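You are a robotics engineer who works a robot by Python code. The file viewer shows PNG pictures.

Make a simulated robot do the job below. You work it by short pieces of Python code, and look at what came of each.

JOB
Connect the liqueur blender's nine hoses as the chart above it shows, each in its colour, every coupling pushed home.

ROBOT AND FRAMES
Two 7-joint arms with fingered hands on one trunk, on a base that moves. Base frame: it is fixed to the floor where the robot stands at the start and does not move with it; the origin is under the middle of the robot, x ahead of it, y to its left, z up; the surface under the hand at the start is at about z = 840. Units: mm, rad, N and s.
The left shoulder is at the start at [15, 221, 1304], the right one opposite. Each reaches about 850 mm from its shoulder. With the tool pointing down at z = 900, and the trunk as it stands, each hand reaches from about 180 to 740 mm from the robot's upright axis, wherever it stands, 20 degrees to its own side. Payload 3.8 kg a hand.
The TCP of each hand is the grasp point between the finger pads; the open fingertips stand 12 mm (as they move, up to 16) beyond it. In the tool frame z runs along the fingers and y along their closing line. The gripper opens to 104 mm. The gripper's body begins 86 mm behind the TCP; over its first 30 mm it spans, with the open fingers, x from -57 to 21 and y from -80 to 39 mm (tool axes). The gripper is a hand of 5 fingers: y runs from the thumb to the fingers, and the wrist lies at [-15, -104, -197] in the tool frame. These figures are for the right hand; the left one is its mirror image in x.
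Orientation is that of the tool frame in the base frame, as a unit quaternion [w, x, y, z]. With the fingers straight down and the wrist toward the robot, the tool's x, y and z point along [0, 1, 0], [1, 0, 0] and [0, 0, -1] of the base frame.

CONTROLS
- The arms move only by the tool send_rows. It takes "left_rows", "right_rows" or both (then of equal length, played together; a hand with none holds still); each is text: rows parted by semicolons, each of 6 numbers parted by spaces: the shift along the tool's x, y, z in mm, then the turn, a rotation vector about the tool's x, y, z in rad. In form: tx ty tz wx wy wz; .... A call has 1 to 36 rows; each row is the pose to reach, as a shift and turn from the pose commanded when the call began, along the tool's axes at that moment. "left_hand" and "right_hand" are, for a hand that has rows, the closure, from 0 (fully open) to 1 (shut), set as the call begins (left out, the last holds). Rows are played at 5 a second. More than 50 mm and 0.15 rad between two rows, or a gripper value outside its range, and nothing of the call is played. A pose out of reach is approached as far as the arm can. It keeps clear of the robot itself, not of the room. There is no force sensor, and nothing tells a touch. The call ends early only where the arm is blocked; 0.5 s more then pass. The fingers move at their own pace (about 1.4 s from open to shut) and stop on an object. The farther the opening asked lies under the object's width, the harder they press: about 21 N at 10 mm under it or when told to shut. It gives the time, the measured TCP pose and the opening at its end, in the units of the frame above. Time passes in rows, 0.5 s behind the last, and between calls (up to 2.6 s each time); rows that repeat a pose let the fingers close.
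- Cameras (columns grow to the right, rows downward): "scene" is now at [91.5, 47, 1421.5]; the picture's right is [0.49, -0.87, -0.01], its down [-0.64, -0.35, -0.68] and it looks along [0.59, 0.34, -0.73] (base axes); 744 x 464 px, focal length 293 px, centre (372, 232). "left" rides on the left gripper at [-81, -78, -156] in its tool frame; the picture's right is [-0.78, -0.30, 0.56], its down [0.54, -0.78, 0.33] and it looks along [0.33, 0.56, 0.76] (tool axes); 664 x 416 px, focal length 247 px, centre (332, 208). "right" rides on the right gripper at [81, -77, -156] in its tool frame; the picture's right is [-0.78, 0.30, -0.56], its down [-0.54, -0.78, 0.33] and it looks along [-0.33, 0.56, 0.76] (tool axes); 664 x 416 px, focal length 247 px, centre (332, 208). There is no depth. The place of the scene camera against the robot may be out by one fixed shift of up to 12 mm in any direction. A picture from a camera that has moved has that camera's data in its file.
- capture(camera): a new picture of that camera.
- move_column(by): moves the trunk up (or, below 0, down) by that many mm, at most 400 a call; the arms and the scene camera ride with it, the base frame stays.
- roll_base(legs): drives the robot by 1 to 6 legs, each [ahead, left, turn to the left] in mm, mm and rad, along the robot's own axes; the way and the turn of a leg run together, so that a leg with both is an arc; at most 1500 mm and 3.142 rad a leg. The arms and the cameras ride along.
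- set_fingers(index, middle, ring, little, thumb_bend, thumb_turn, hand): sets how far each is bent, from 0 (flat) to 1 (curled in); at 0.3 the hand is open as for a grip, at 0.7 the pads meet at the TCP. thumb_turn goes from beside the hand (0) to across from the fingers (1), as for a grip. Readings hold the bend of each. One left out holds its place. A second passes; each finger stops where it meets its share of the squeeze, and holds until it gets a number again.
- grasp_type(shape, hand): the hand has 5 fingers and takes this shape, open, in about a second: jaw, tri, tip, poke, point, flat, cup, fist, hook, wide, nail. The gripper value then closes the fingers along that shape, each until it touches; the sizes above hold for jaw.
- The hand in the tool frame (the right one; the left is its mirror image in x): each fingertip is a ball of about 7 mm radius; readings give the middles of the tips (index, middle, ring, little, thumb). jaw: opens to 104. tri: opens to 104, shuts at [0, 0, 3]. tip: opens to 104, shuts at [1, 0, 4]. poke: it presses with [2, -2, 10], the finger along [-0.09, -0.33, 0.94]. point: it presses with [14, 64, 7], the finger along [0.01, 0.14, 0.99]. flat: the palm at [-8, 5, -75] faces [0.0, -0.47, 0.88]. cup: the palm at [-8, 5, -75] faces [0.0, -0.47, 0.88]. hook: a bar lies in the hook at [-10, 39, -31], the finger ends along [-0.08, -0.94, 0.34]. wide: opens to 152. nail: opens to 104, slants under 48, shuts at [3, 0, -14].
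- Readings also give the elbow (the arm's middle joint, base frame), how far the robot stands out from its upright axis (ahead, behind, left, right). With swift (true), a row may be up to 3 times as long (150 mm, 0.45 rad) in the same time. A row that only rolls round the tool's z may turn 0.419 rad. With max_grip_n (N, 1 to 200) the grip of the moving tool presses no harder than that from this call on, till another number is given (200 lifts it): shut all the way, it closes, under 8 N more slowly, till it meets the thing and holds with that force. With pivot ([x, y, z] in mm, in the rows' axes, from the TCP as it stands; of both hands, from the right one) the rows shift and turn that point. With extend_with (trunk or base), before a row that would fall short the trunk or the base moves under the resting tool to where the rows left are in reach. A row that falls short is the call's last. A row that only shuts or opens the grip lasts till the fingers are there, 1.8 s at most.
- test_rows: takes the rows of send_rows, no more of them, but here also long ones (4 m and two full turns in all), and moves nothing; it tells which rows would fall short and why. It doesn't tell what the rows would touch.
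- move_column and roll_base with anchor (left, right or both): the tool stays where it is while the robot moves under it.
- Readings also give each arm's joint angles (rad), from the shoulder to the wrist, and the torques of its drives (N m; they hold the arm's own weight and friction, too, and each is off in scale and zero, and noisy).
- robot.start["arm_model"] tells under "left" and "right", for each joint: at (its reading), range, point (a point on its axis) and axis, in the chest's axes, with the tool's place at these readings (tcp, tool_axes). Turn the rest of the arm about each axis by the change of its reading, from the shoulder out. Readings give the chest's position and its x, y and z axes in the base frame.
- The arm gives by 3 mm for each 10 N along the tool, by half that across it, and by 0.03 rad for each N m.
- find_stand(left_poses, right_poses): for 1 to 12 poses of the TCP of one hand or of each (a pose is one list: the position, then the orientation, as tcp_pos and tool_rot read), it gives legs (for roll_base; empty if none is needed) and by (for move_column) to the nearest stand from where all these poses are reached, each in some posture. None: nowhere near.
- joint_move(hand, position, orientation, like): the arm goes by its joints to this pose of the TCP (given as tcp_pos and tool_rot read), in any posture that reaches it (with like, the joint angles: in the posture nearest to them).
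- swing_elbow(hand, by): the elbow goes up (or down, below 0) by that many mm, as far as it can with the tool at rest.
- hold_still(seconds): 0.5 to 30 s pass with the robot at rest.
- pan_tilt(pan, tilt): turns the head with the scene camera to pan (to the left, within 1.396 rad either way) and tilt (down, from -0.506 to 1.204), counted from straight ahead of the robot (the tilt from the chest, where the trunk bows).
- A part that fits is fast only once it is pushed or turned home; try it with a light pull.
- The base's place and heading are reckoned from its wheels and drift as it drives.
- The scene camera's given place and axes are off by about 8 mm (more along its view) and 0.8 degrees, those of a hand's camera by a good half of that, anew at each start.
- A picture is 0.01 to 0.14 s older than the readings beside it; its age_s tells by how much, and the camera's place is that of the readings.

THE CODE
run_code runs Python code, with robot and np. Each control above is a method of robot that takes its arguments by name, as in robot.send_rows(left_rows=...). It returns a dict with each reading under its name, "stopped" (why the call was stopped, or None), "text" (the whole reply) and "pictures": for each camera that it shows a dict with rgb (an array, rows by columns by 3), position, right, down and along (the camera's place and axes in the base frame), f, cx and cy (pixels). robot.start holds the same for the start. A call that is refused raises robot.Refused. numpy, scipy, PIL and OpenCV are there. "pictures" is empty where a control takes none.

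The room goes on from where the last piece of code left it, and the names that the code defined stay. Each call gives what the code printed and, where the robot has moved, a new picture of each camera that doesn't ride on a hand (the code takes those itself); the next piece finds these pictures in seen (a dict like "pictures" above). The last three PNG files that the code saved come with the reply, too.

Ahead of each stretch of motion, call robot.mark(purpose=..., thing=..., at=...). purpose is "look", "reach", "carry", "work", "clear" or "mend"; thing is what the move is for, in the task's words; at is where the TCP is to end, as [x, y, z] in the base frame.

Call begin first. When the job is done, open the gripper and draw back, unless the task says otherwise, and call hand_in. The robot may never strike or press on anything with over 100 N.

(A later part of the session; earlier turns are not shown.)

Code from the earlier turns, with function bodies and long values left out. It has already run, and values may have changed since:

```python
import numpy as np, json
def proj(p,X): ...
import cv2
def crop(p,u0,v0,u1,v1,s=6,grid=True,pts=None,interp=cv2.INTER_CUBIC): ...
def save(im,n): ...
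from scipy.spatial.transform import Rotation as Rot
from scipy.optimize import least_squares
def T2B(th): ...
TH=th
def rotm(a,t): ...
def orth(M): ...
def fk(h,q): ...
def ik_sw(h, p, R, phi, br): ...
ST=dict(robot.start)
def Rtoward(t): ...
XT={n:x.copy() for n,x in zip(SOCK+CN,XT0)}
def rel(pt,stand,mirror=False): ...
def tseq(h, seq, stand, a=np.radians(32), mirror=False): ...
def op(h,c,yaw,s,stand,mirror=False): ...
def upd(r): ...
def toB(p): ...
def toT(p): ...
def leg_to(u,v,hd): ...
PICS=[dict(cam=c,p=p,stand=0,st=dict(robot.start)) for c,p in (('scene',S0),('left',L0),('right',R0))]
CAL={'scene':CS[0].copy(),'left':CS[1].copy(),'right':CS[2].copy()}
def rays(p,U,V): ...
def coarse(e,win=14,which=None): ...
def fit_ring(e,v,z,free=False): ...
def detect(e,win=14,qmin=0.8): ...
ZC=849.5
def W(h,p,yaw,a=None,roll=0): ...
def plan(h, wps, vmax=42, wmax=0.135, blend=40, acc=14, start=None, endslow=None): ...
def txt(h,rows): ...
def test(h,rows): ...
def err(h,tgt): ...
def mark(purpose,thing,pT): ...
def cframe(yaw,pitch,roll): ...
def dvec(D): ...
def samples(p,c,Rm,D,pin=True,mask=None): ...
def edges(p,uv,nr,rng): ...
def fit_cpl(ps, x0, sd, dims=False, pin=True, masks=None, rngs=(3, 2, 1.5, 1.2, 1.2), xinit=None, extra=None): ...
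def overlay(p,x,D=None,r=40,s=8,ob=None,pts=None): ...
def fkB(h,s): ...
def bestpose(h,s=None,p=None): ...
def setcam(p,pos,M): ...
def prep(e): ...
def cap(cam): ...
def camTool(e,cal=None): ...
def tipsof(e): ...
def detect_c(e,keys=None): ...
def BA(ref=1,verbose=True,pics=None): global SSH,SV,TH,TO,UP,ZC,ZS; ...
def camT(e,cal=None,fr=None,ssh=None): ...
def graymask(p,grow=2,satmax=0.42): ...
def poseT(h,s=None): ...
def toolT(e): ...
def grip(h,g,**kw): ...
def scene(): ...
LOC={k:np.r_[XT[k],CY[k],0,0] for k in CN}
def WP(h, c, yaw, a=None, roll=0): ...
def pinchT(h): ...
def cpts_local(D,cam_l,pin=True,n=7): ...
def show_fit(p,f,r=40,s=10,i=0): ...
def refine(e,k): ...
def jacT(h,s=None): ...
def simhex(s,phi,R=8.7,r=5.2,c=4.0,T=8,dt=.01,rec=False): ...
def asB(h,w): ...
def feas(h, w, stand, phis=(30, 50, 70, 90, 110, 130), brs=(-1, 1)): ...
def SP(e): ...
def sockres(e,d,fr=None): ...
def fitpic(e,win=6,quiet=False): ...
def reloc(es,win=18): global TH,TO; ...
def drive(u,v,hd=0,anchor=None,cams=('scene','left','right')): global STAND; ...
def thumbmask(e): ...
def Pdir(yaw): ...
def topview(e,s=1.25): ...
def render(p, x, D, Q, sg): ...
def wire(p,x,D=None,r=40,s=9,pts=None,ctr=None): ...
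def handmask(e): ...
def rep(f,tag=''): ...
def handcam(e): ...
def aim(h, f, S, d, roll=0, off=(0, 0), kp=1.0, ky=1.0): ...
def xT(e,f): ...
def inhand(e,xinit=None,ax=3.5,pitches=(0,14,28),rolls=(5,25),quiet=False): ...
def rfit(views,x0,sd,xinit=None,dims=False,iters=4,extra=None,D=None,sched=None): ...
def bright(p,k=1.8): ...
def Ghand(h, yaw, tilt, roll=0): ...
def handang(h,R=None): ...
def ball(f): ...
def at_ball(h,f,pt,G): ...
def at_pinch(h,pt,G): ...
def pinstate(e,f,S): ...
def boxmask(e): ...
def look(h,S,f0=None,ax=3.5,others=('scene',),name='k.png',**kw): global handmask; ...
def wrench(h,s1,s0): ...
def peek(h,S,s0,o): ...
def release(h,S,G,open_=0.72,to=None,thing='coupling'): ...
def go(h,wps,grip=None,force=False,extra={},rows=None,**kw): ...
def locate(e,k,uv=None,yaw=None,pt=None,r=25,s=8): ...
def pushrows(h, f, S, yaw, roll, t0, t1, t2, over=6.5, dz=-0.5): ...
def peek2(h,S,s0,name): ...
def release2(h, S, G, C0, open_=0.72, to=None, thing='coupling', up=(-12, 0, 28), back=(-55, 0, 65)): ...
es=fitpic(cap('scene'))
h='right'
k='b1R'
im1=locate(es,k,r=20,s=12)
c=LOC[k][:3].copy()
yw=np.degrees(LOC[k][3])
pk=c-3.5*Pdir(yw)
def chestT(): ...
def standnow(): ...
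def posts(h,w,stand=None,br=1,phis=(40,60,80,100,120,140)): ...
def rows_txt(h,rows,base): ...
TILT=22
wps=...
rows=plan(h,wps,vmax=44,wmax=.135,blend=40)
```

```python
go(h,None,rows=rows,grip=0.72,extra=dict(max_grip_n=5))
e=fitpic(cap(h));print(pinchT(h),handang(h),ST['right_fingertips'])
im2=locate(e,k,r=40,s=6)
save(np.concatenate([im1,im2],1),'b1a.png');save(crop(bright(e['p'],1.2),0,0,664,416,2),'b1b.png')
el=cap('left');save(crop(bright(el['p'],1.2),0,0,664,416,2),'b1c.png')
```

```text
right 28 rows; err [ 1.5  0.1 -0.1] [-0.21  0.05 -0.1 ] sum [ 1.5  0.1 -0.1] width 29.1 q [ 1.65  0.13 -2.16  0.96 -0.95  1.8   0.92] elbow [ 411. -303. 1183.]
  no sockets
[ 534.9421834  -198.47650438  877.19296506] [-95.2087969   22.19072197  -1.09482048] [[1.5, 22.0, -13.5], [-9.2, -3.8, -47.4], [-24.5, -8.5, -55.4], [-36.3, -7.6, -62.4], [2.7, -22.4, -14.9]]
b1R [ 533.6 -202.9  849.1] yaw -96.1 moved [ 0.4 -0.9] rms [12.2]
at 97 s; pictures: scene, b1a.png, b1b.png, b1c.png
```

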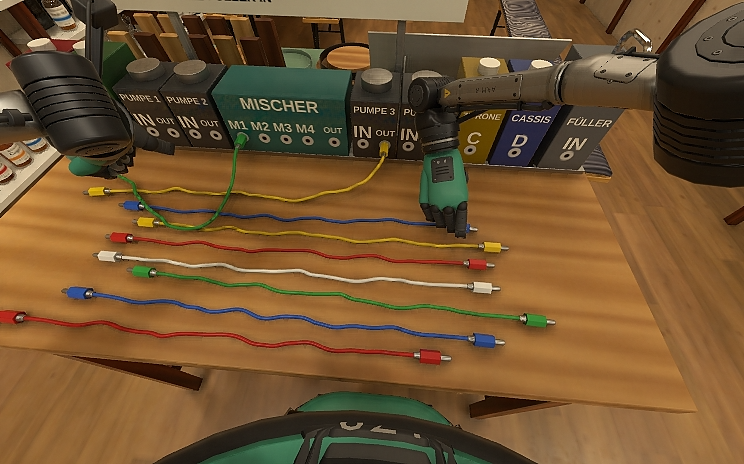

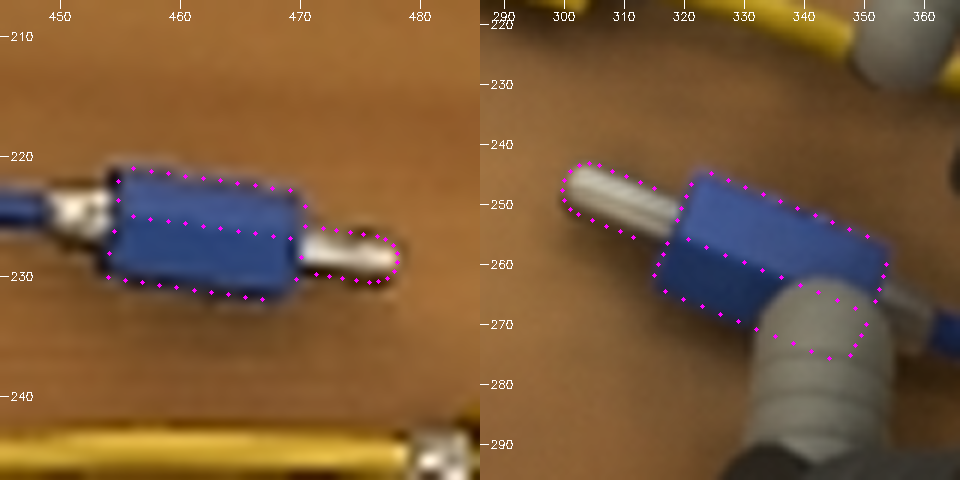

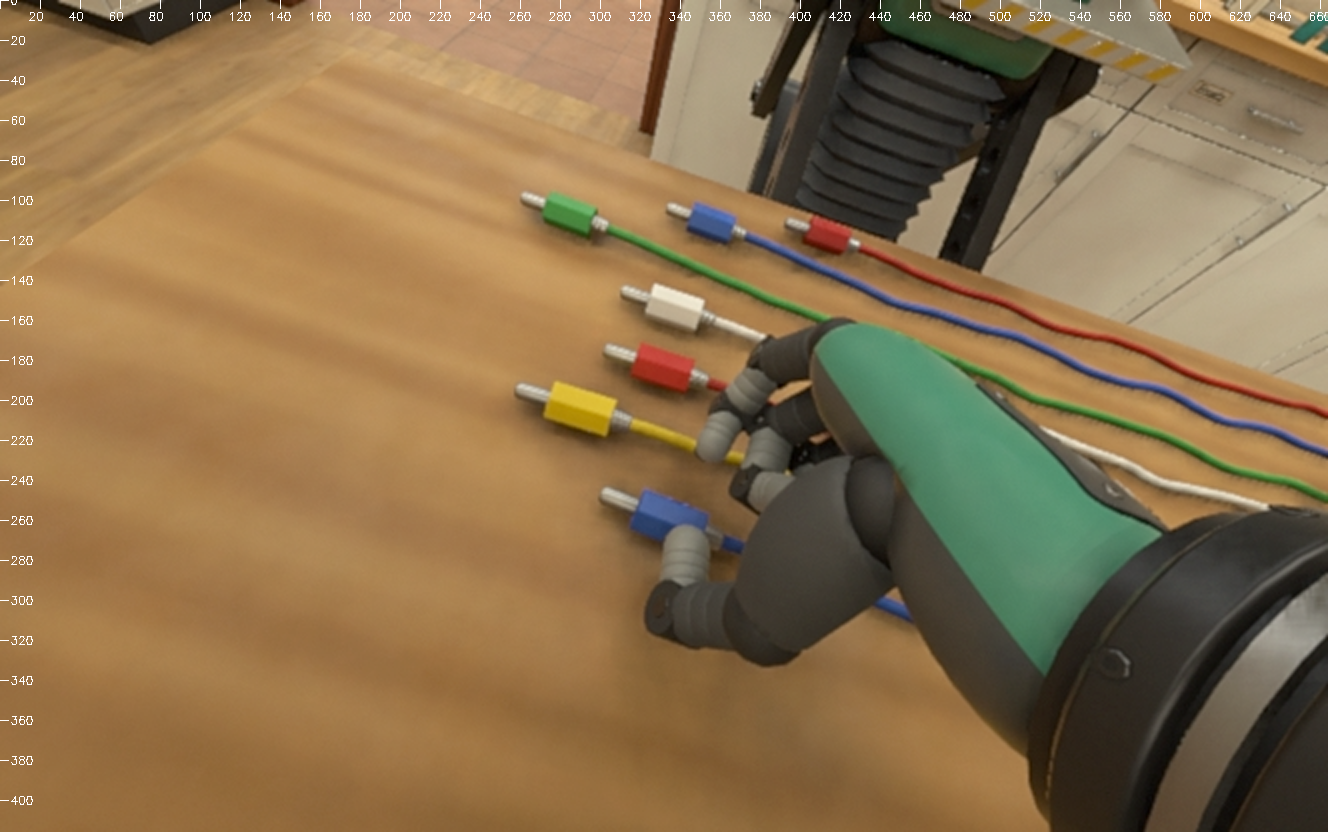

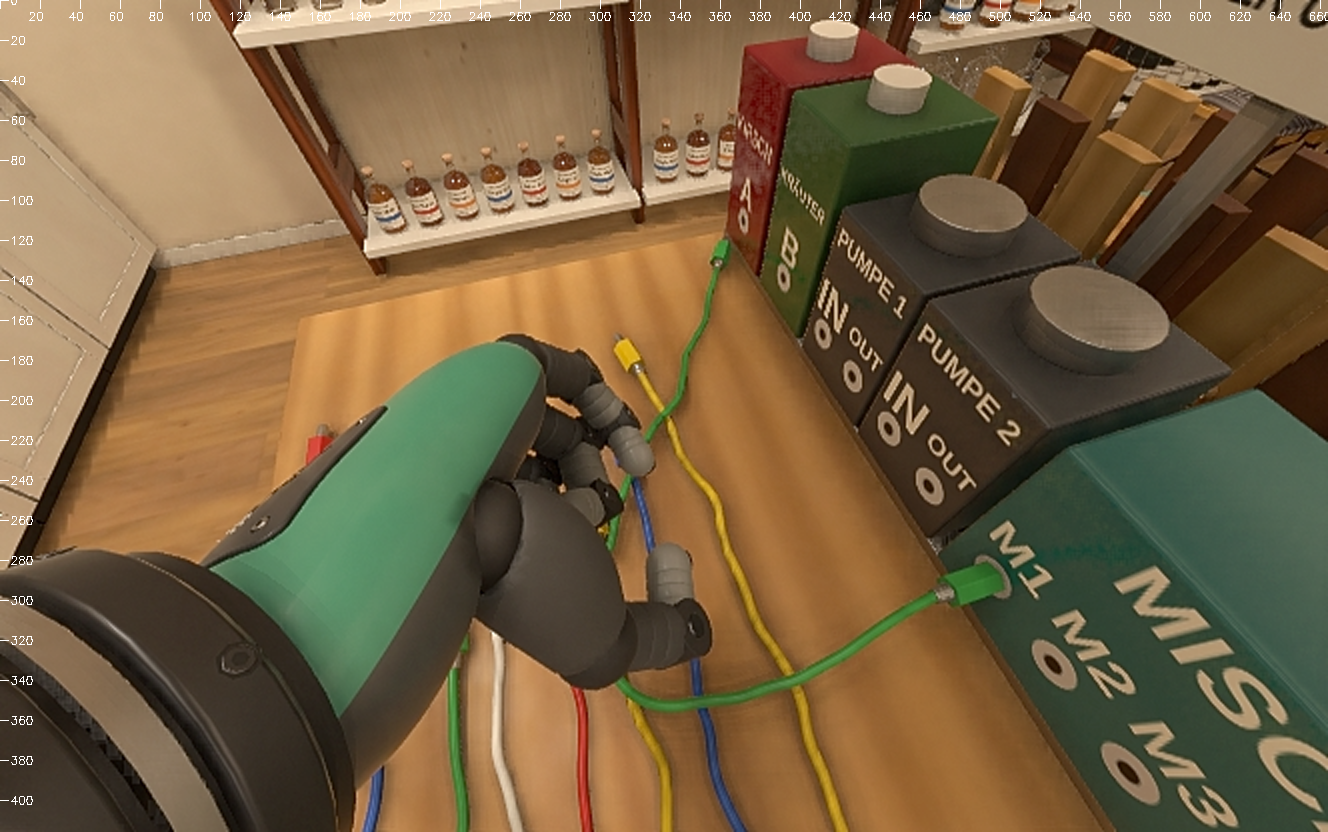

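```python
def jointsT(h,s=None):
    s=s or ST;m=robot.start['arm_model'][h];q=np.array(s[h+'_joint angles'])-m['at'];R=np.eye(3);t=np.zeros(3);out=[]
    A=np.array(s['chest axes']).T;cp=np.array(s['chest position'])
    for i in range(7):
        p=R@m['point'][i]+t;a=R@m['axis'][i];out.append((toT(A@p+cp),T2B(TH).T@A@a));Ri=rotm(a,q[i]);R=Ri@R;t=Ri@(t-p)+p
    return out
for p,a in jointsT('right'):print(p.round(),a.round(2))
P,R=poseT('right');w=P+R@[-15,-104,-197];print('wrist',w.round())
es=fitpic(cap('scene'));ps=camT(es);a=jointsT('right')[5][1];b=np.cross(a,[0,0,1]);b/=np.linalg.norm(b);c_=np.cross(a,b)
ring=[w+a*l+31*(b*np.cos(t)+c_*np.sin(t)) for l in(-45,45) for t in np.arange(0,6.28,.3)]
print('max u',np.max(ring,0),np.min(ring,0))
pt=camTool(e);save(np.concatenate([crop(bright(ps,1.5),385,50,485,150,6,pts=proj(ps,np.array(ring))),crop(bright(e['p'],1.3),290,200,390,300,6,pts=proj(pt,np.array(ST['right_fingertips'])[[0,4]]))],1),'b1d.png')
```

```text
[ 119. -217. 1200.] [ 0. -1.  0.]
[ 119. -287. 1200.] [-0.01  0.   -1.  ]
[ 206. -298. 1199.] [ 0.99 -0.13 -0.01]
[ 412. -300. 1180.] [0.08 0.55 0.83]
[ 503. -255. 1141.] [ 0.65  0.6  -0.46]
[ 649. -122. 1038.] [-0.56  0.79  0.23]
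[ 613. -135.  998.] [-0.64 -0.24 -0.73]
wrist [ 648. -123. 1037.]
  scene sockets ['1I', '1O', '2I', '2O', 'M2', 'M3', 'M4', 'MO', '3I', '4I', 'C', 'D', 'F'] rms 0.02 dp [-0.7  0.1  0.1] [-0.4  0.8  0.2]
max u [ 698.73764115  -68.01786481 1077.57071387] [ 597.02694815 -176.96450413  996.75159008]
at 97 s; pictures: b1d.png
```

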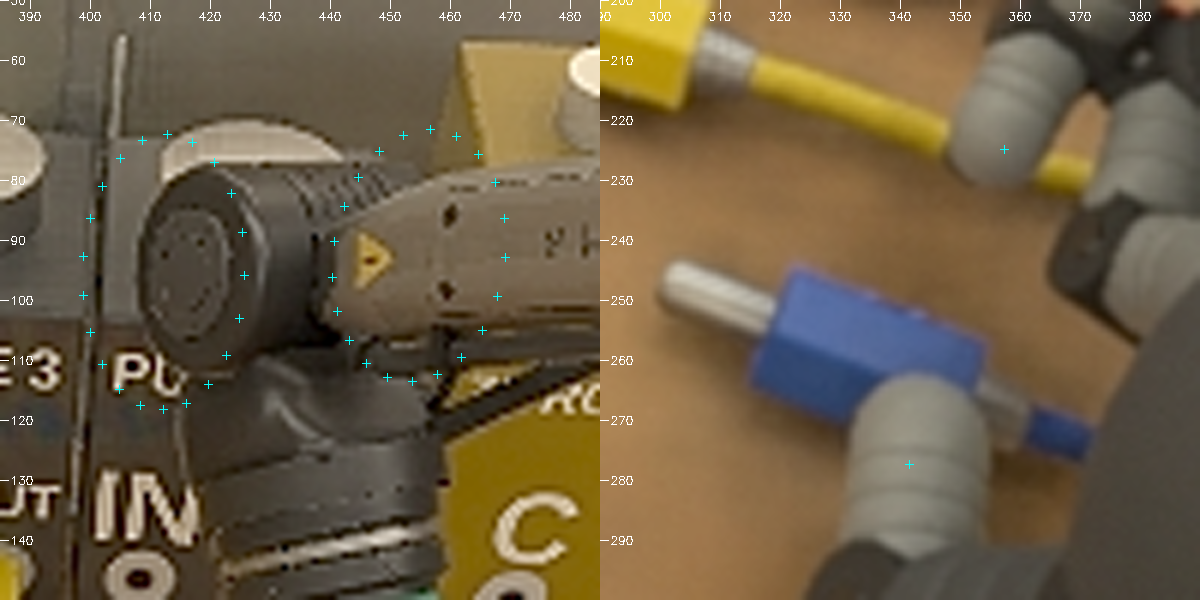

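```python
ims=[]
for ee,u0 in((el,285),(e,295)):
    hh=ee['cam'];pt=camTool(ee);T=np.array(ee['st'][hh+'_fingertips'])[[0,4]];im=crop(bright(ee['p'],1.3),u0,205,u0+90,295,8,pts=proj(pt,T))
    for t in T:
        q=proj(pt,t);r=7*247/((t-pt['position'])@pt['along']);cv2.circle(im,(int((q[0]-u0)*8),int((q[1]-205)*8)),int(r*8),(0,255,255),1)
    ims.append(im);print(hh,T,CAL[hh].round(4))
save(np.concatenate(ims,1),'b1e.png')
```

```text
left [[ -2.3  21.8 -13.7]
 [ -1.9 -22.5 -15.2]] [-0.6122 -2.3926 -1.5482  0.0016 -0.0037 -0.0006]
right [[  1.5  22.  -13.5]
 [  2.7 -22.4 -14.9]] [-6.378  -0.3638 -1.9348 -0.003  -0.0052  0.0029]
at 97 s; pictures: b1e.png
```

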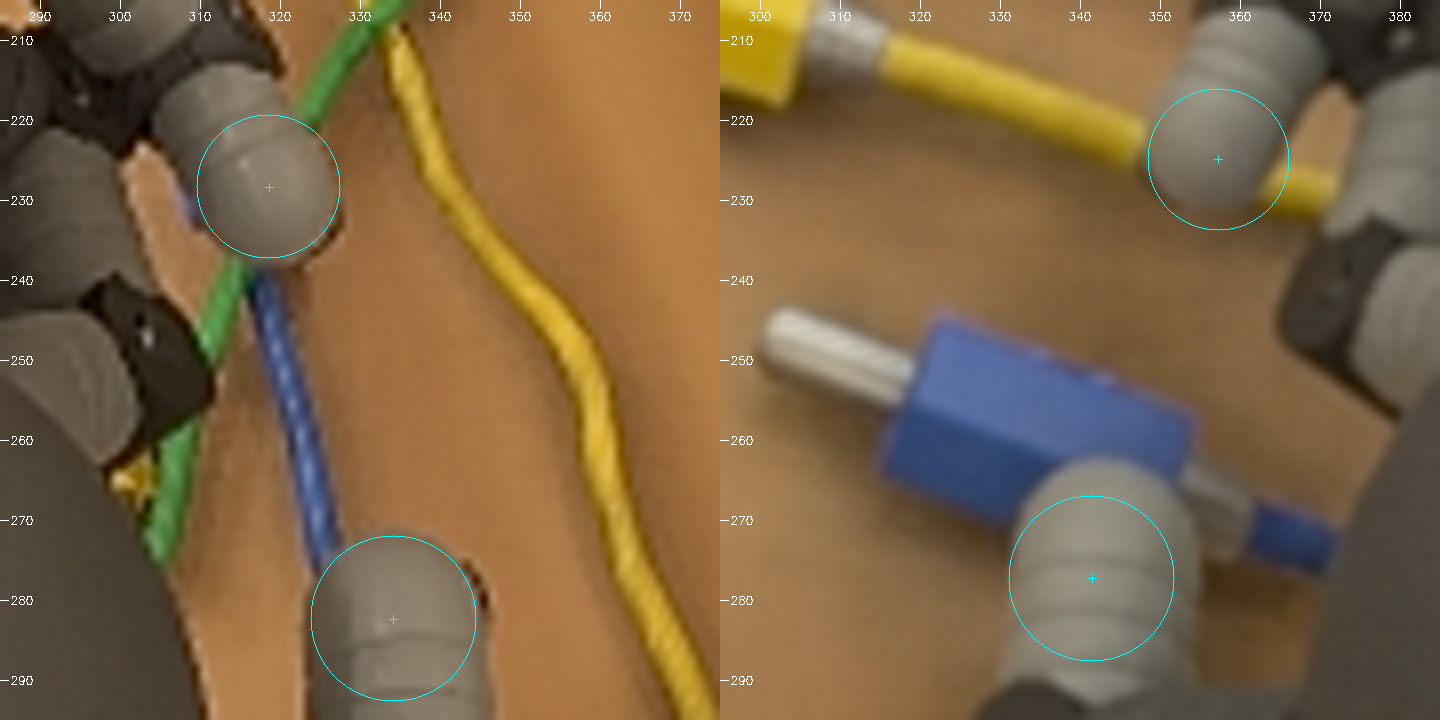

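```python
pr=camT(e);ps=camT(es);obs=[]
for kk in['b1R','y2R','r1R','wR','g2R','b2R','r2R']:
    keep=LOC[kk].copy();locate(es,kk);xs=LOC[kk].copy();locate(e,kk);xr=LOC[kk].copy();LOC[kk]=xs;obs.append((xs[:3],proj(pr,xr[:3])))
Tt=np.array(e['st']['right_fingertips'])[[0,4]];uvt=np.array([[357.3,222.2],[342.3,273.0]])
pp=[PICS[i] for i in(2,5,8,30)]
def rs(x):
    c=x[:6];D=x[6:].reshape(-1,6);r=[]
    for ee,d in zip(pp,D):r+=[sockres(ee,c+d-CAL['right']),d/SP(ee)]
    p=camT(e,{'right':c+D[-1]});r+=[np.concatenate([(proj(p,a)-b)/.7 for a,b in obs]),D[-1]/SP(e)]
    r+=[(proj(camTool(e,{'right':c}),Tt)-uvt).ravel()/.6,c/[3,3,4,.005,.005,.005]]
    return np.concatenate(r)
s=least_squares(rs,np.r_[CAL['right'],np.zeros(30)],x_scale='jac');print(s.x[:6].round(4),'\n',s.x[6:].reshape(-1,6).round(4),'\n',s.fun[-30:].round(1))
```

```text
b1R [ 526.3 -203.5  849.1] yaw -75.2 moved [-7.3 -0.6] rms [22.4]
b1R [ 524.  -202.3  849.1] yaw -91.7 moved [-2.3  1.2] rms [15.]
y2R [ 494.4 -251.4  849.1] yaw -90.5 moved [ 0.2 -0.1] rms [16.5]
y2R [ 494.6 -251.6  849.1] yaw -90.6 moved [ 0.2 -0.2] rms [8.3]
r1R [ 457.5 -221.6  849.1] yaw -90.1 moved [ 0.3 -0.7] rms [11.4]
r1R [ 458.2 -221.6  849.1] yaw -92.2 moved [ 0.8 -0. ] rms [7.1]
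wR [ 414.7 -224.1  849.1] yaw -89.9 moved [0.  0.2] rms [14.5]
wR [ 415.7 -224.5  849.1] yaw -91.5 moved [ 1.  -0.4] rms [8.2]
g2R [ 367.6 -298.   849.1] yaw -92.3 moved [ 0.4 -0.3] rms [12.3]
g2R [ 369.6 -297.   849.1] yaw -94.9 moved [2. 1.] rms [7.6]
b2R [ 330.7 -216.9  849.1] yaw -91.6 moved [ 0.3 -0.6] rms [16.3]
b2R [ 333.2 -216.7  849.1] yaw -93.4 moved [2.5 0.2] rms [10.1]
r2R [ 301.5 -138.1  849.1] yaw -90.6 moved [ 0.1 -0.3] rms [13.4]
r2R [ 303.8 -138.6  849.1] yaw -91.0 moved [ 2.3 -0.5] rms [14.5]
[-7.3735  2.5389 -3.0864  0.0017 -0.0027  0.0054] 
 [[-0.1249  0.3583  0.0376 -0.0005 -0.0004 -0.0008]
 [-0.4971 -0.0188  0.5375  0.0003 -0.0004  0.0003]
 [-0.1563 -0.2039 -0.5839 -0.0007  0.0005  0.0002]
 [-0.2032  0.0404  0.5712  0.0003 -0.0003  0.0004]
 [ 0.0477 -1.0111 -0.3151  0.0014  0.0001  0.0002]] 
 [-1.8  1.5  1.4 -0.8  0.6 -1.2  0.8 -0.5 -0.  -0.8 -0.3 -0.7 -0.5 -0.4  0.1 -1.8 -0.6  1.2  0.1  0.1  0.8 -0.   0.2  1.2 -2.5  0.8 -0.8  0.3 -0.5  1.1]
at 97 s; pictures: none, as the robot has not moved
```

```python
obs[0]=(np.array([533.2,-202.1,ZC]),proj(pr,np.array([533.6,-202.9,ZC])))
s=least_squares(rs,s.x,x_scale='jac');print(s.x[:6].round(4),'\n',s.x[6:].reshape(-1,6).round(4),'\n',s.fun[-30:].round(1))
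CAL['right']=s.x[:6].copy();e['dp']=s.x[-6:].copy()
for ee,d in zip(pp,s.x[6:].reshape(-1,6)):ee['dp']=d
LOC['b1R']=np.array([533.4,-202.5,ZC,np.radians(-96),0,0]);im=locate(e,'b1R',r=40,s=8);print(pinchT(h))
pt=camTool(e);save(np.concatenate([im,crop(bright(e['p'],1.3),300,210,380,290,8,pts=proj(pt,Tt))],1),'b1f.png')
```

```text
[-7.1503  2.2594 -2.8528  0.001  -0.0032  0.005 ] 
 [[-0.1208  0.256  -0.0362 -0.0004 -0.0003 -0.0007]
 [-0.4895 -0.1005  0.5376  0.0004 -0.0004  0.0004]
 [-0.1659 -0.2774 -0.6293 -0.0006  0.0005  0.0003]
 [-0.2122 -0.0295  0.5308  0.0003 -0.0003  0.0005]
 [ 0.4443 -1.3207 -0.052   0.0014  0.0001 -0.0004]] 
 [ 1.4 -0.9  0.5 -0.2 -0.  -0.6  0.3 -0.2 -0.6 -0.6 -0.6 -0.5 -0.7 -0.1  0.8 -2.4 -0.1  1.3  0.1 -0.3  0.6  0.3 -0.1  1.8 -2.4  0.8 -0.7  0.2 -0.6  1. ]
b1R [ 533.9 -202.8  849.1] yaw -96.2 moved [ 0.5 -0.3] rms [9.7]
[ 533.59634011 -198.49977658  878.13864843]
at 97 s; pictures: b1f.png
```

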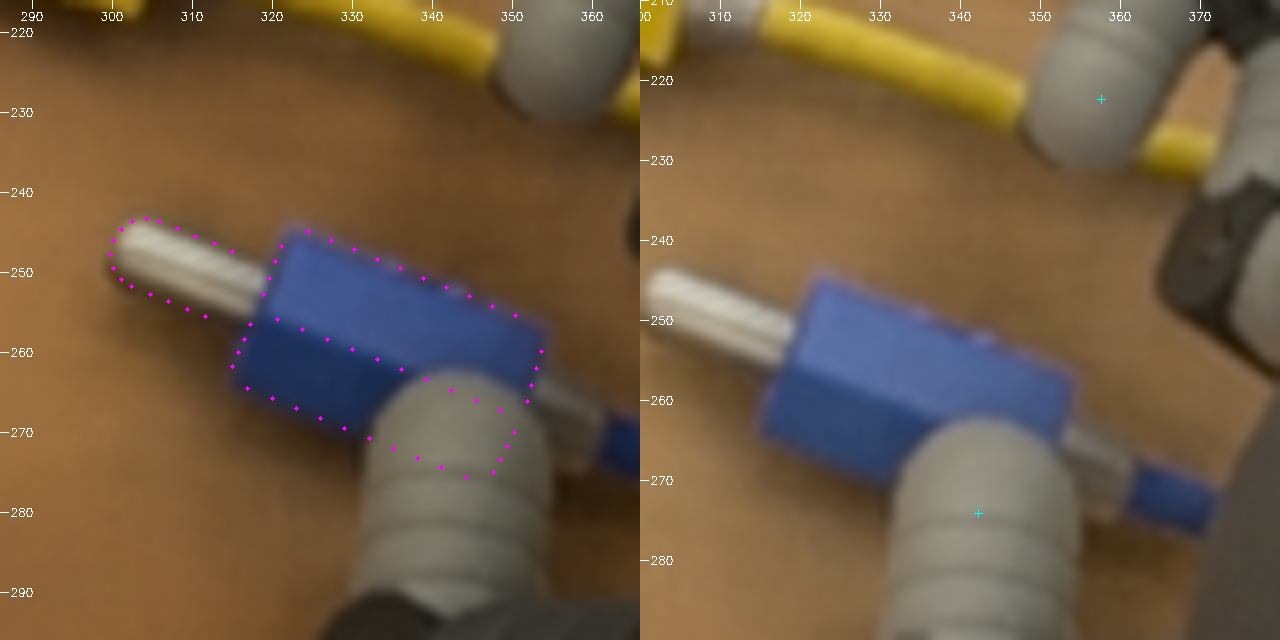

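```python
k='b1R';c=LOC[k][:3].copy();yw=np.degrees(LOC[k][3]);pk=c-3.5*Pdir(yw);s0=dict(ST)
mark('reach','blue hose coupling',pk)
go(h,[WP(h,pk+[0,0,-2.5],yw,TILT,-1)],vmax=12,acc=5)
e=cap(h)
def relpin(h,k):
    c=LOC[k][:3];yw=np.degrees(LOC[k][3]);d=c-pinchT(h);print('coupling from pinch: ahead %.1f left %.1f up %.1f; yaw diff %.1f'%(d@Pdir(yw),d@Pdir(yw+90),d[2],yw-handang(h)[0]))
im=locate(e,k,r=40,s=8);relpin(h,k);print(wrench(h,ST,s0),ST[h+'_fingertips'])
es=cap('scene');q=proj(camT(es),c)
save(np.concatenate([im,crop(bright(e['p'],1.3),270,170,430,330,4)],1),'b1g.png');save(crop(bright(es['p'],1.3),q[0]-50,q[1]-50,q[0]+40,q[1]+30,9),'b1h.png')
```

```text
right 5 rows; err [1.3 1.2 2.3] [ 0.16 -0.1   0.3 ] sum [2.8 1.3 2.2] width 29.6 q [ 1.58  0.1  -2.17  0.87 -0.97  1.77  0.89] elbow [ 410. -293. 1161.]
b1R [ 535.6 -201.9  849.1] yaw -97.1 moved [1.7 0.9] rms [11.]
coupling from pinch: ahead 3.6 left 0.0 up 0.3; yaw diff -1.2
[ 0.5  0.2 -8.5] [[1.5, 22.0, -13.5], [-9.0, -4.5, -48.0], [-24.5, -8.5, -55.4], [-36.3, -7.6, -62.4], [1.3, -21.8, -16.2]]
at 99 s; pictures: scene, b1g.png, b1h.png
```

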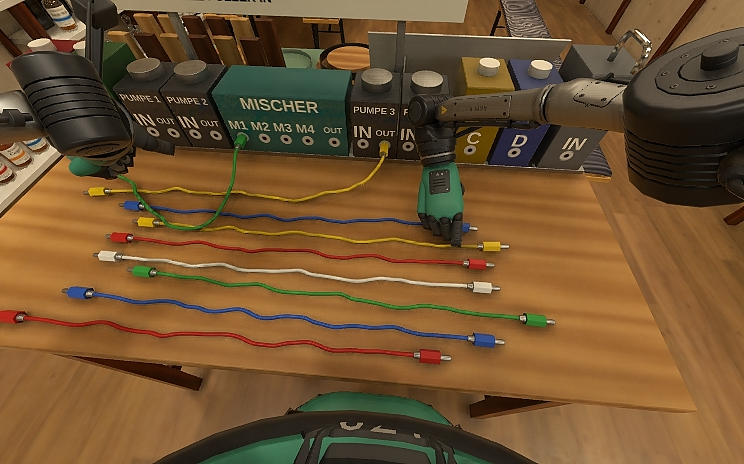

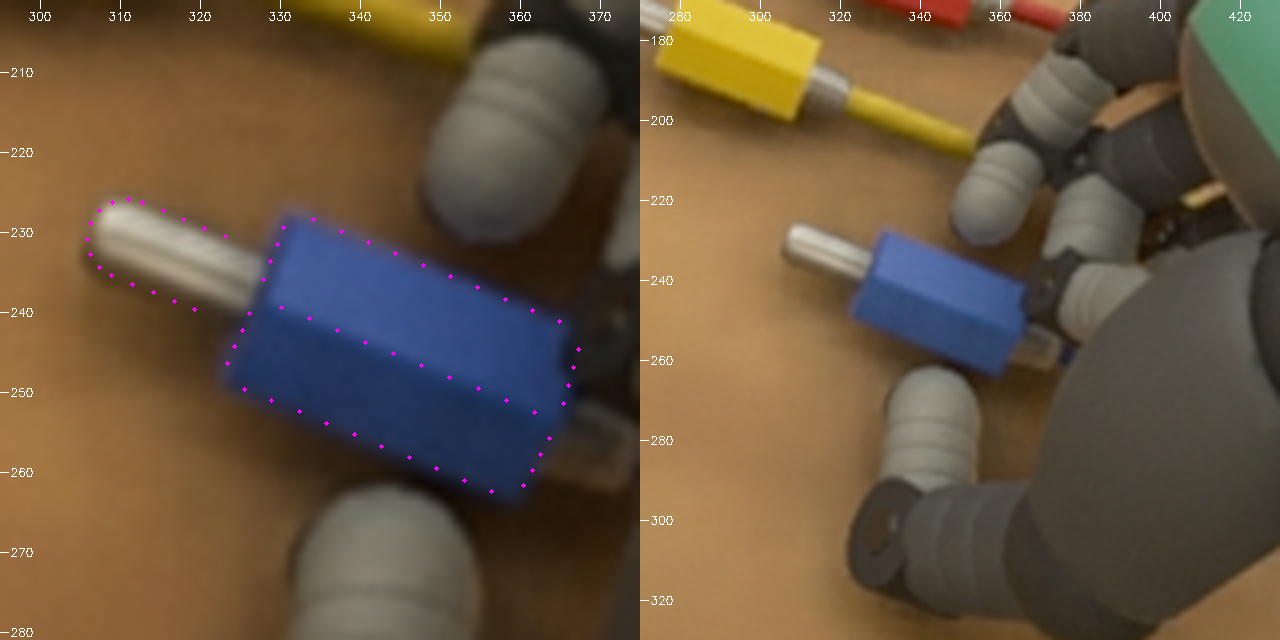

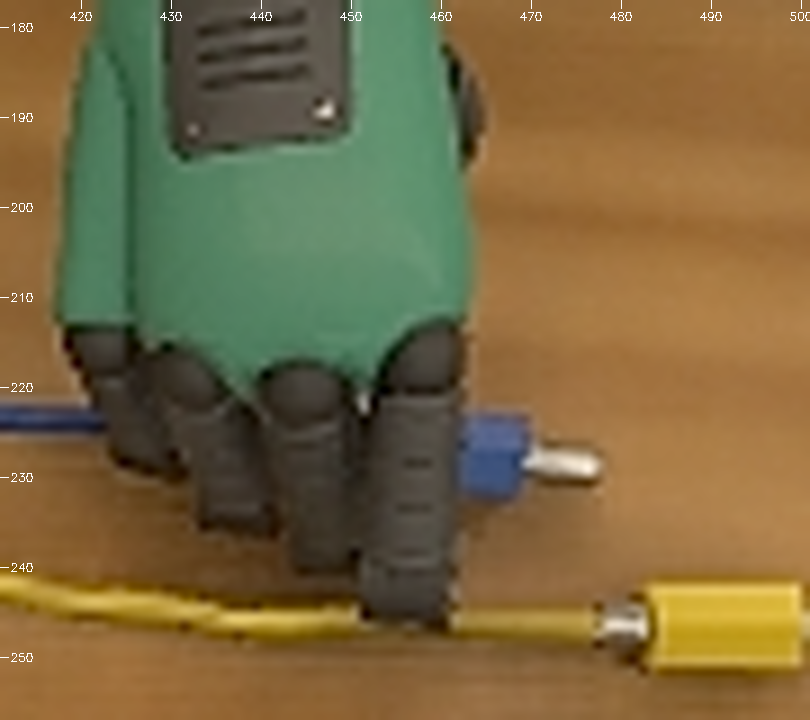

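```python
def pickup(h,k,thing,tilt=None,lift=(5,12,18),force=13):
    tilt=TILT if tilt is None else tilt
    grip(h,1.0,max_grip_n=5);P,R=poseT(h);mark('carry',thing,pinchT(h)+[0,0,lift[-1]])
    go(h,None,rows=[(P+[0,0,z],R) for z in lift])
    print(' lifted: width',ST[h+'_width'],ST[h+'_fingertips'][0],ST[h+'_fingertips'][4])
    e=cap(h);f=inhand(e,pitches=(-7,3),rolls=(5,25,45));return e,f
def showf(e,f,name,extra=None):
    p=camT(e);x=xT(e,f);q=proj(p,x[:3]);ims=[wire(bright(p,1.3),x,None,40,8),crop(bright(p,1.3),q[0]-80,q[1]-80,q[0]+80,q[1]+80,4)]
    save(np.concatenate(ims,1),name)
e,f=pickup(h,k,'blue hose coupling');showf(e,f,'b1i.png')
```

```text
width 22.0 tips [2.9, 19.9, -13.5] [4.0, -12.3, -15.4] [0.71, 0.93, 0.95, 0.96, 0.5, 1.0]
right 3 rows; err [-2.7 -2.2 -3.8] [-0.1  -0.07 -0.12] sum [ 0.1 -0.9 -1.6] width 19.5 q [ 1.61  0.13 -2.16  0.93 -0.96  1.78  0.92] elbow [ 410. -301. 1173.]
 lifted: width 19.5 [2.9, 17.8, -15.2] [2.0, -14.0, -16.3]
   starts: [(9.1, -1, -5), (9.2, -1, -5), (9.3, -1, -4), (9.3, -1, -4), (9.6, -1, -61), (11.1, -8, -55)]
hand tip [35.4 -0.6  2.5] [ 5.4 -1.8  3.3] ypr [ 2.4 -1.5 -4.6] sd [0.1 0.3 0.5] [0.6 0.9 1.1] rms [8.9]
at 102 s; pictures: scene, b1i.png
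```

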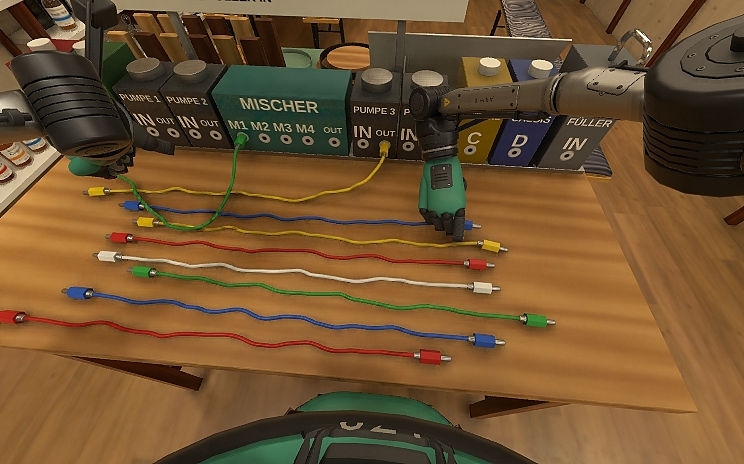

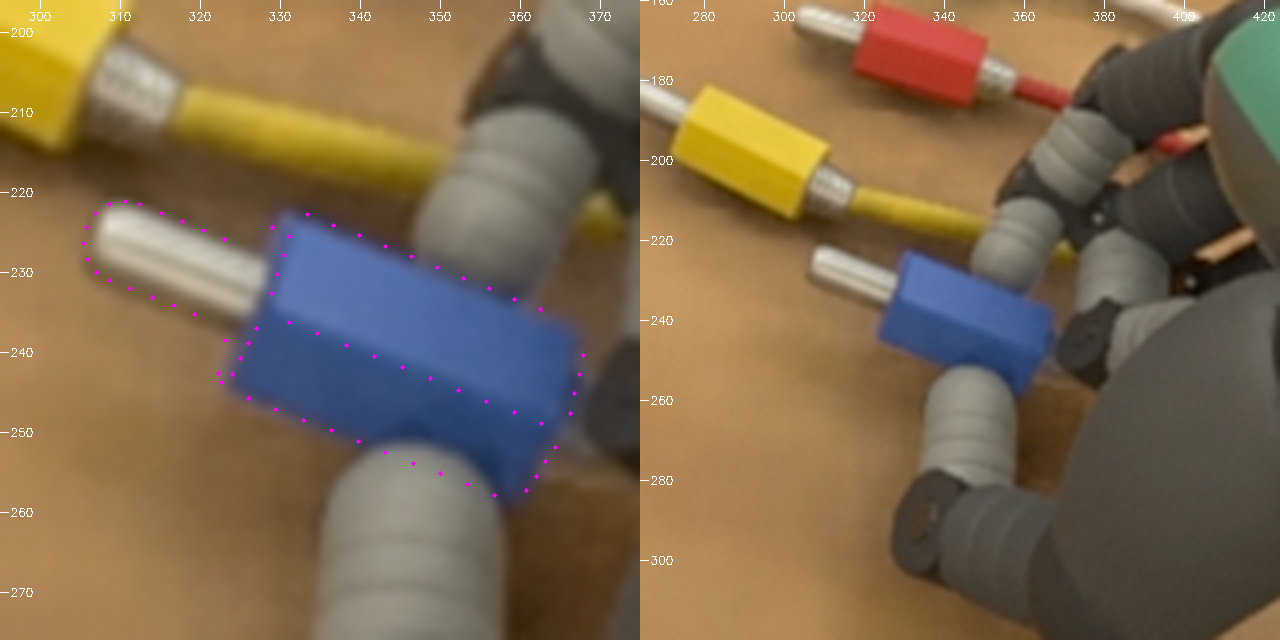

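```python
grip(h,1.0,max_grip_n=13)
e=cap(h);f=inhand(e,pitches=(-7,3),rolls=(5,25,45));showf(e,f,'b1j.png')
```

```text
width 18.8 tips [2.3, 17.3, -13.9] [2.8, -12.9, -16.4] [0.72, 1.0, 1.0, 1.0, 0.5, 1.0]
   starts: [(8.8, -1, -64), (9.3, -1, -5), (9.5, -1, -5), (9.7, -1, -5), (11.1, -8, -56), (16.0, 0, -55)]
hand tip [35.4 -1.   2.4] [ 5.4 -2.   3.1] ypr [  2.   -1.4 -64.3] sd [0.2 0.3 0.5] [0.6 0.9 1. ] rms [8.8]
at 103 s; pictures: scene, b1j.png
```

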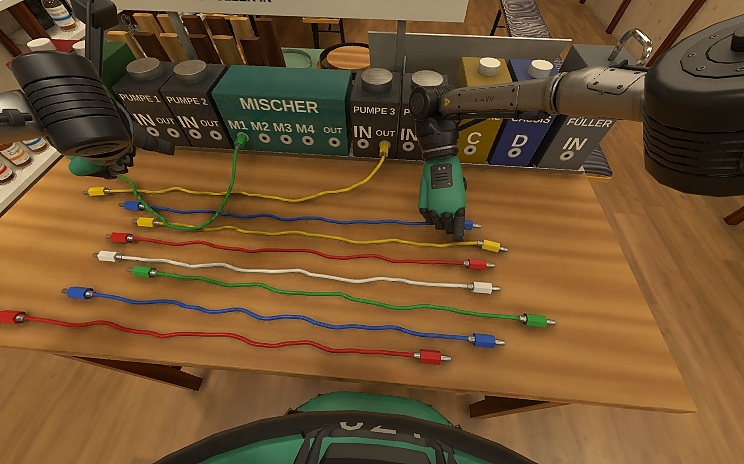

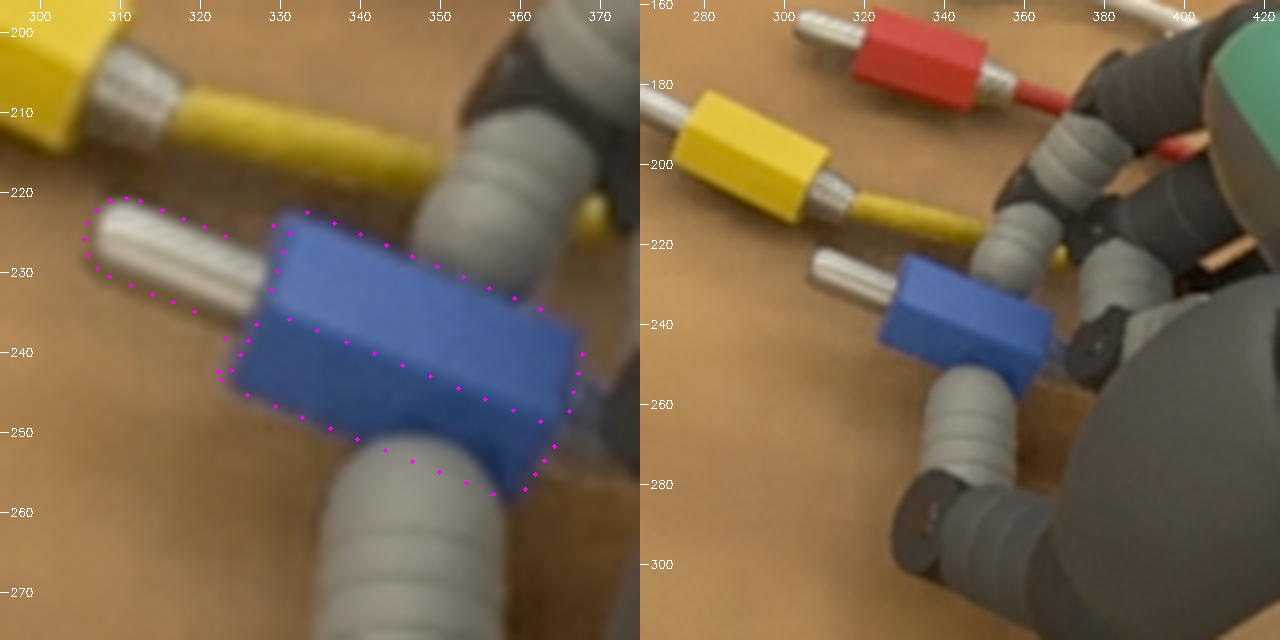

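```python
FH={'right':f};pc=pinchT(h)
mark('carry','blue hose',[515,-432,880])
go(h,[WP(h,[530,-225,882],-95,TILT,-1),WP(h,[518,-330,884],-93,TILT,-1),WP(h,[515,-432,880],-90,TILT,-1)],vmax=24,acc=8,blend=25)
print(ST['right_width'])
es=fitpic(cap('scene'));save(topview(es),'b1k.png');el=fitpic(cap('left'));save(crop(bright(el['p'],1.2),200,100,560,416,3),'b1l.png')
```

```text
right 13 rows; err [0.8 0.5 0.6] [-0.03  0.14 -0.25] sum [ 0.9 -0.4 -1. ] width 18.3 q [ 1.78  0.67 -2.29  1.29 -1.23  1.75  0.61] elbow [ 358. -452. 1213.]
18.3
  scene sockets ['1I', '1O', '2I', '2O', 'M2', 'M3', 'M4', 'MO', '3I', '4I', '4O', 'C', 'D'] rms 0.02 dp [-0.6  0.1  0.2] [-0.5  0.7  0.3]
  left sockets ['A', 'B', '1I', '1O', '2I', '2O', 'M2', 'M3'] rms 0.02 dp [ 0.1 -0.9  1.3] [1.8 0.1 0.6]
at 106 s; pictures: scene, b1k.png, b1l.png
```

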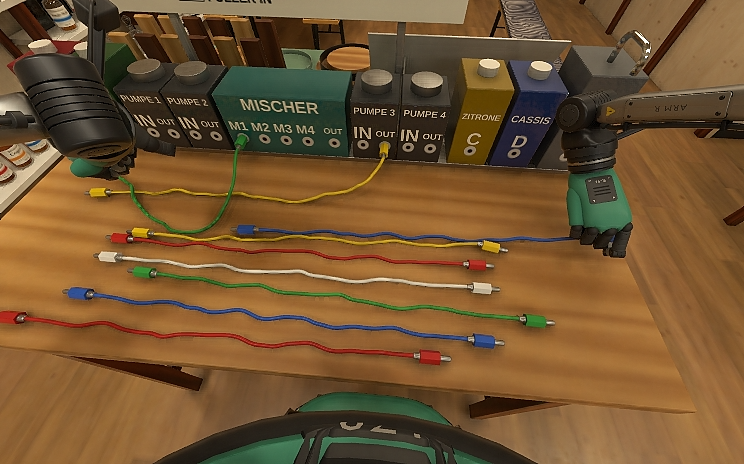

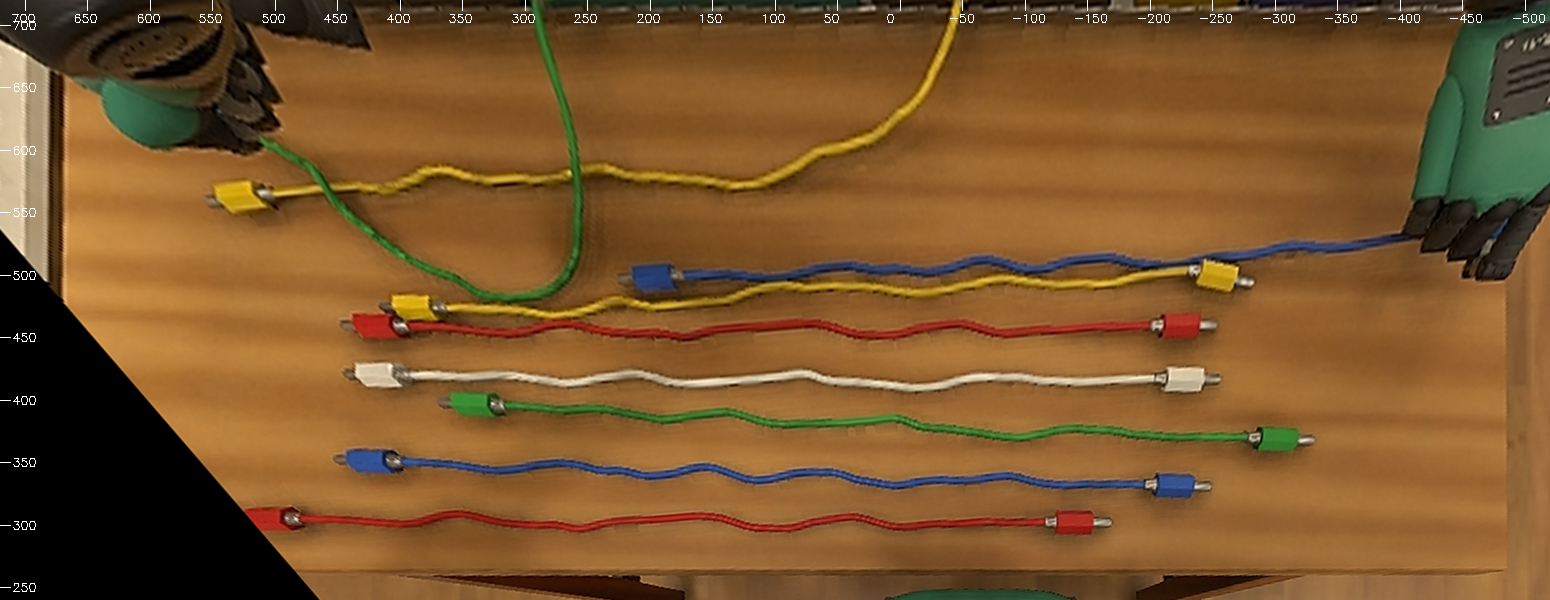

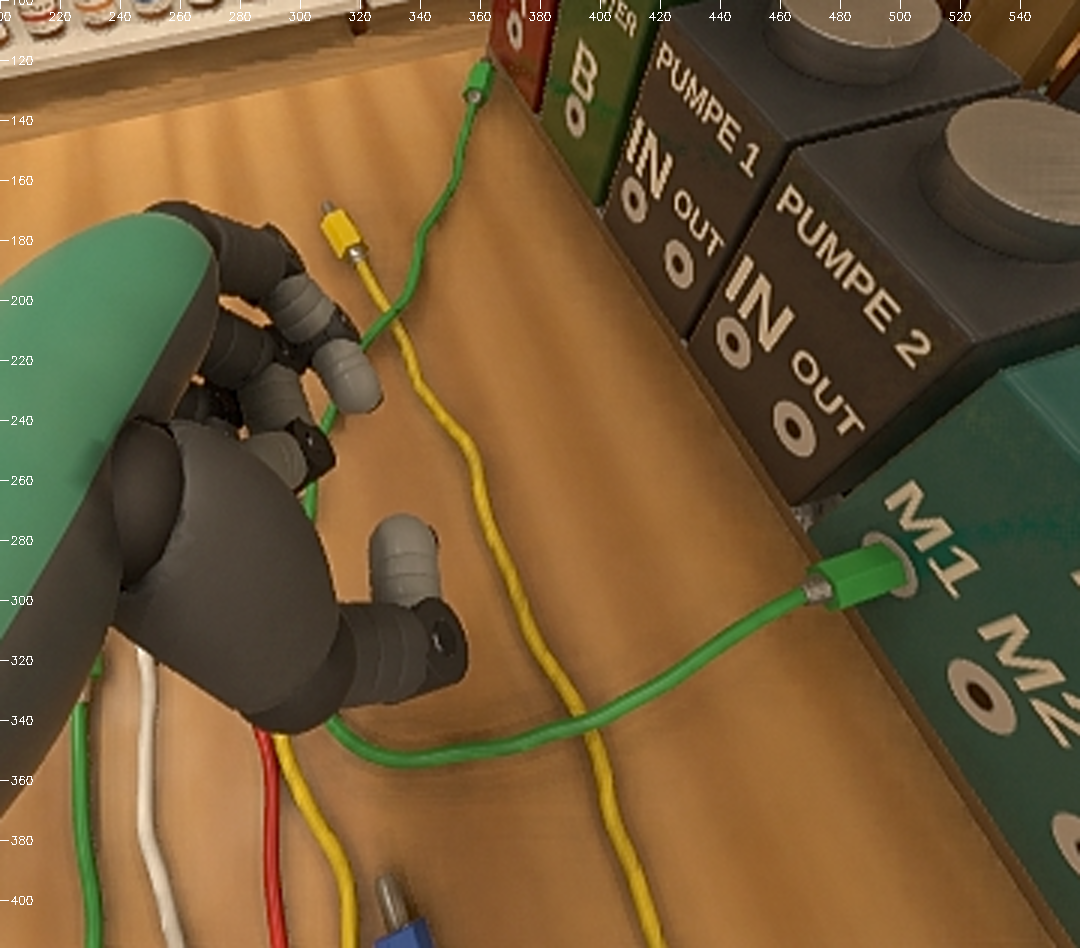

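```python
h='left';k='b1L'
im=locate(es,k,pt=(496,195),yaw=92,r=20,s=12);save(im,'b1m.png')
c=LOC[k][:3].copy();yw=np.degrees(LOC[k][3]);pk=c-3.5*Pdir(yw)
def fkT(h,q,s=None):
    s=s or ST;P,R,pts,axs=fk(h,q);A=T2B(TH).T@orth(np.array(s['chest axes']).T);cp=toT(s['chest position']);return A@P+cp,A@R,(A@pts.T).T+cp
def ikT(h,w,phi,br=1):
    A=T2B(TH).T@orth(np.array(ST['chest axes']).T);cp=toT(ST['chest position']);return ik_sw(h,A.T@(w[0]-cp),A.T@w[1],np.radians(phi),br)
q0=np.array(ST['left_joint angles'])
for tgt in [WP(h,pk+[0,0,80],yw,TILT,-1),WP(h,pk+[0,0,130],40,TILT,-1)]:
    q1=ikT(h,tgt,115)[0];print(q1.round(2));P0=fkT(h,q0)[0]
    for t in np.linspace(0,1,11):
        P,R,pts=fkT(h,q0+t*(q1-q0));d=tgt[0]-P0;u_=np.clip((P-P0)@d/(d@d),0,1)
        print(round(t,1),'tcp',P.round(),'dev',round(np.linalg.norm(P-P0-u_*d)),'wrist',pts[5].round(),'cam',(P+R@[-81,-78,-156]).round(),'elbow',pts[3].round())
```

```text
b1L [495.1 193.5 849.1] yaw 95.5 moved [ -35.8 -237.9] rms [19.9]
[ 1.81  0.61 -2.12  1.45 -1.09  1.83  0.95]
0.0 tcp [528. 300. 996.] dev 0 wrist [ 403.  197. 1149.] cam [ 506.  223. 1170.] elbow [ 183.  439. 1187.]
0.1 tcp [ 602.  238. 1006.] dev 94 wrist [ 427.  192. 1138.] cam [ 528.  176. 1173.] elbow [ 206.  432. 1183.]
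0.2 tcp [ 647.  166. 1023.] dev 172 wrist [ 450.  185. 1127.] cam [ 530.  128. 1171.] elbow [ 229.  424. 1180.]
0.3 tcp [ 662.   92. 1035.] dev 228 wrist [ 472.  177. 1116.] cam [ 514.   87. 1158.] elbow [ 252.  414. 1180.]
0.4 tcp [ 649.   26. 1031.] dev 256 wrist [ 494.  169. 1106.] cam [ 488.   64. 1131.] elbow [ 273.  401. 1182.]
0.5 tcp [ 615.  -19. 1008.] dev 261 wrist [ 514.  159. 1098.] cam [ 464.   64. 1094.] elbow [ 294.  388. 1185.]
0.6 tcp [571. -35. 970.] dev 246 wrist [ 534.  150. 1091.] cam [ 452.   88. 1059.] elbow [ 313.  373. 1190.]
0.7 tcp [530. -14. 927.] dev 210 wrist [ 553.  141. 1086.] cam [ 459.  127. 1036.] elbow [ 330.  356. 1197.]
0.8 tcp [501.  39. 894.] dev 155 wrist [ 572.  132. 1084.] cam [ 486.  170. 1033.] elbow [ 346.  338. 1205.]
0.9 tcp [489. 113. 886.] dev 84 wrist [ 591.  123. 1085.] cam [ 526.  203. 1052.] elbow [ 360.  319. 1214.]
1.0 tcp [494. 192. 914.] dev 0 wrist [ 609.  115. 1090.] cam [ 573.  217. 1088.] elbow [ 372.  299. 1225.]
[ 2.01  0.68 -2.15  1.95 -1.55  1.89  0.42]
0.0 tcp [528. 300. 996.] dev 0 wrist [ 403.  197. 1149.] cam [ 506.  223. 1170.] elbow [ 183.  439. 1187.]
0.1 tcp [ 598.  222. 1023.] dev 98 wrist [ 416.  183. 1146.] cam [ 513.  157. 1183.] elbow [ 205.  433. 1185.]
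0.2 tcp [ 631.  132. 1057.] dev 174 wrist [ 427.  168. 1143.] cam [ 493.   94. 1186.] elbow [ 226.  425. 1185.]
0.3 tcp [ 623.   43. 1080.] dev 228 wrist [ 438.  153. 1141.] cam [ 453.   50. 1169.] elbow [ 247.  416. 1188.]
0.4 tcp [ 586.  -29. 1079.] dev 266 wrist [ 448.  137. 1139.] cam [ 413.   35. 1133.] elbow [ 267.  406. 1194.]
0.5 tcp [ 534.  -71. 1052.] dev 281 wrist [ 458.  121. 1138.] cam [ 391.   52. 1089.] elbow [ 286.  394. 1202.]
0.6 tcp [ 485.  -74. 1005.] dev 270 wrist [ 466.  106. 1137.] cam [ 398.   90. 1056.] elbow [ 303.  381. 1212.]
0.7 tcp [454. -38. 955.] dev 235 wrist [ 475.   91. 1137.] cam [ 431.  130. 1046.] elbow [ 318.  367. 1225.]
0.8 tcp [449.  30. 921.] dev 175 wrist [ 483.   77. 1137.] cam [ 479.  156. 1063.] elbow [ 331.  352. 1239.]
0.9 tcp [467. 114. 921.] dev 95 wrist [ 490.   65. 1138.] cam [ 526.  159. 1098.] elbow [ 343.  335. 1254.]
1.0 tcp [496. 193. 964.] dev 0 wrist [ 498.   54. 1140.] cam [ 561.  141. 1138.] elbow [ 351.  318. 1270.]
at 106 s; pictures: b1m.png
```

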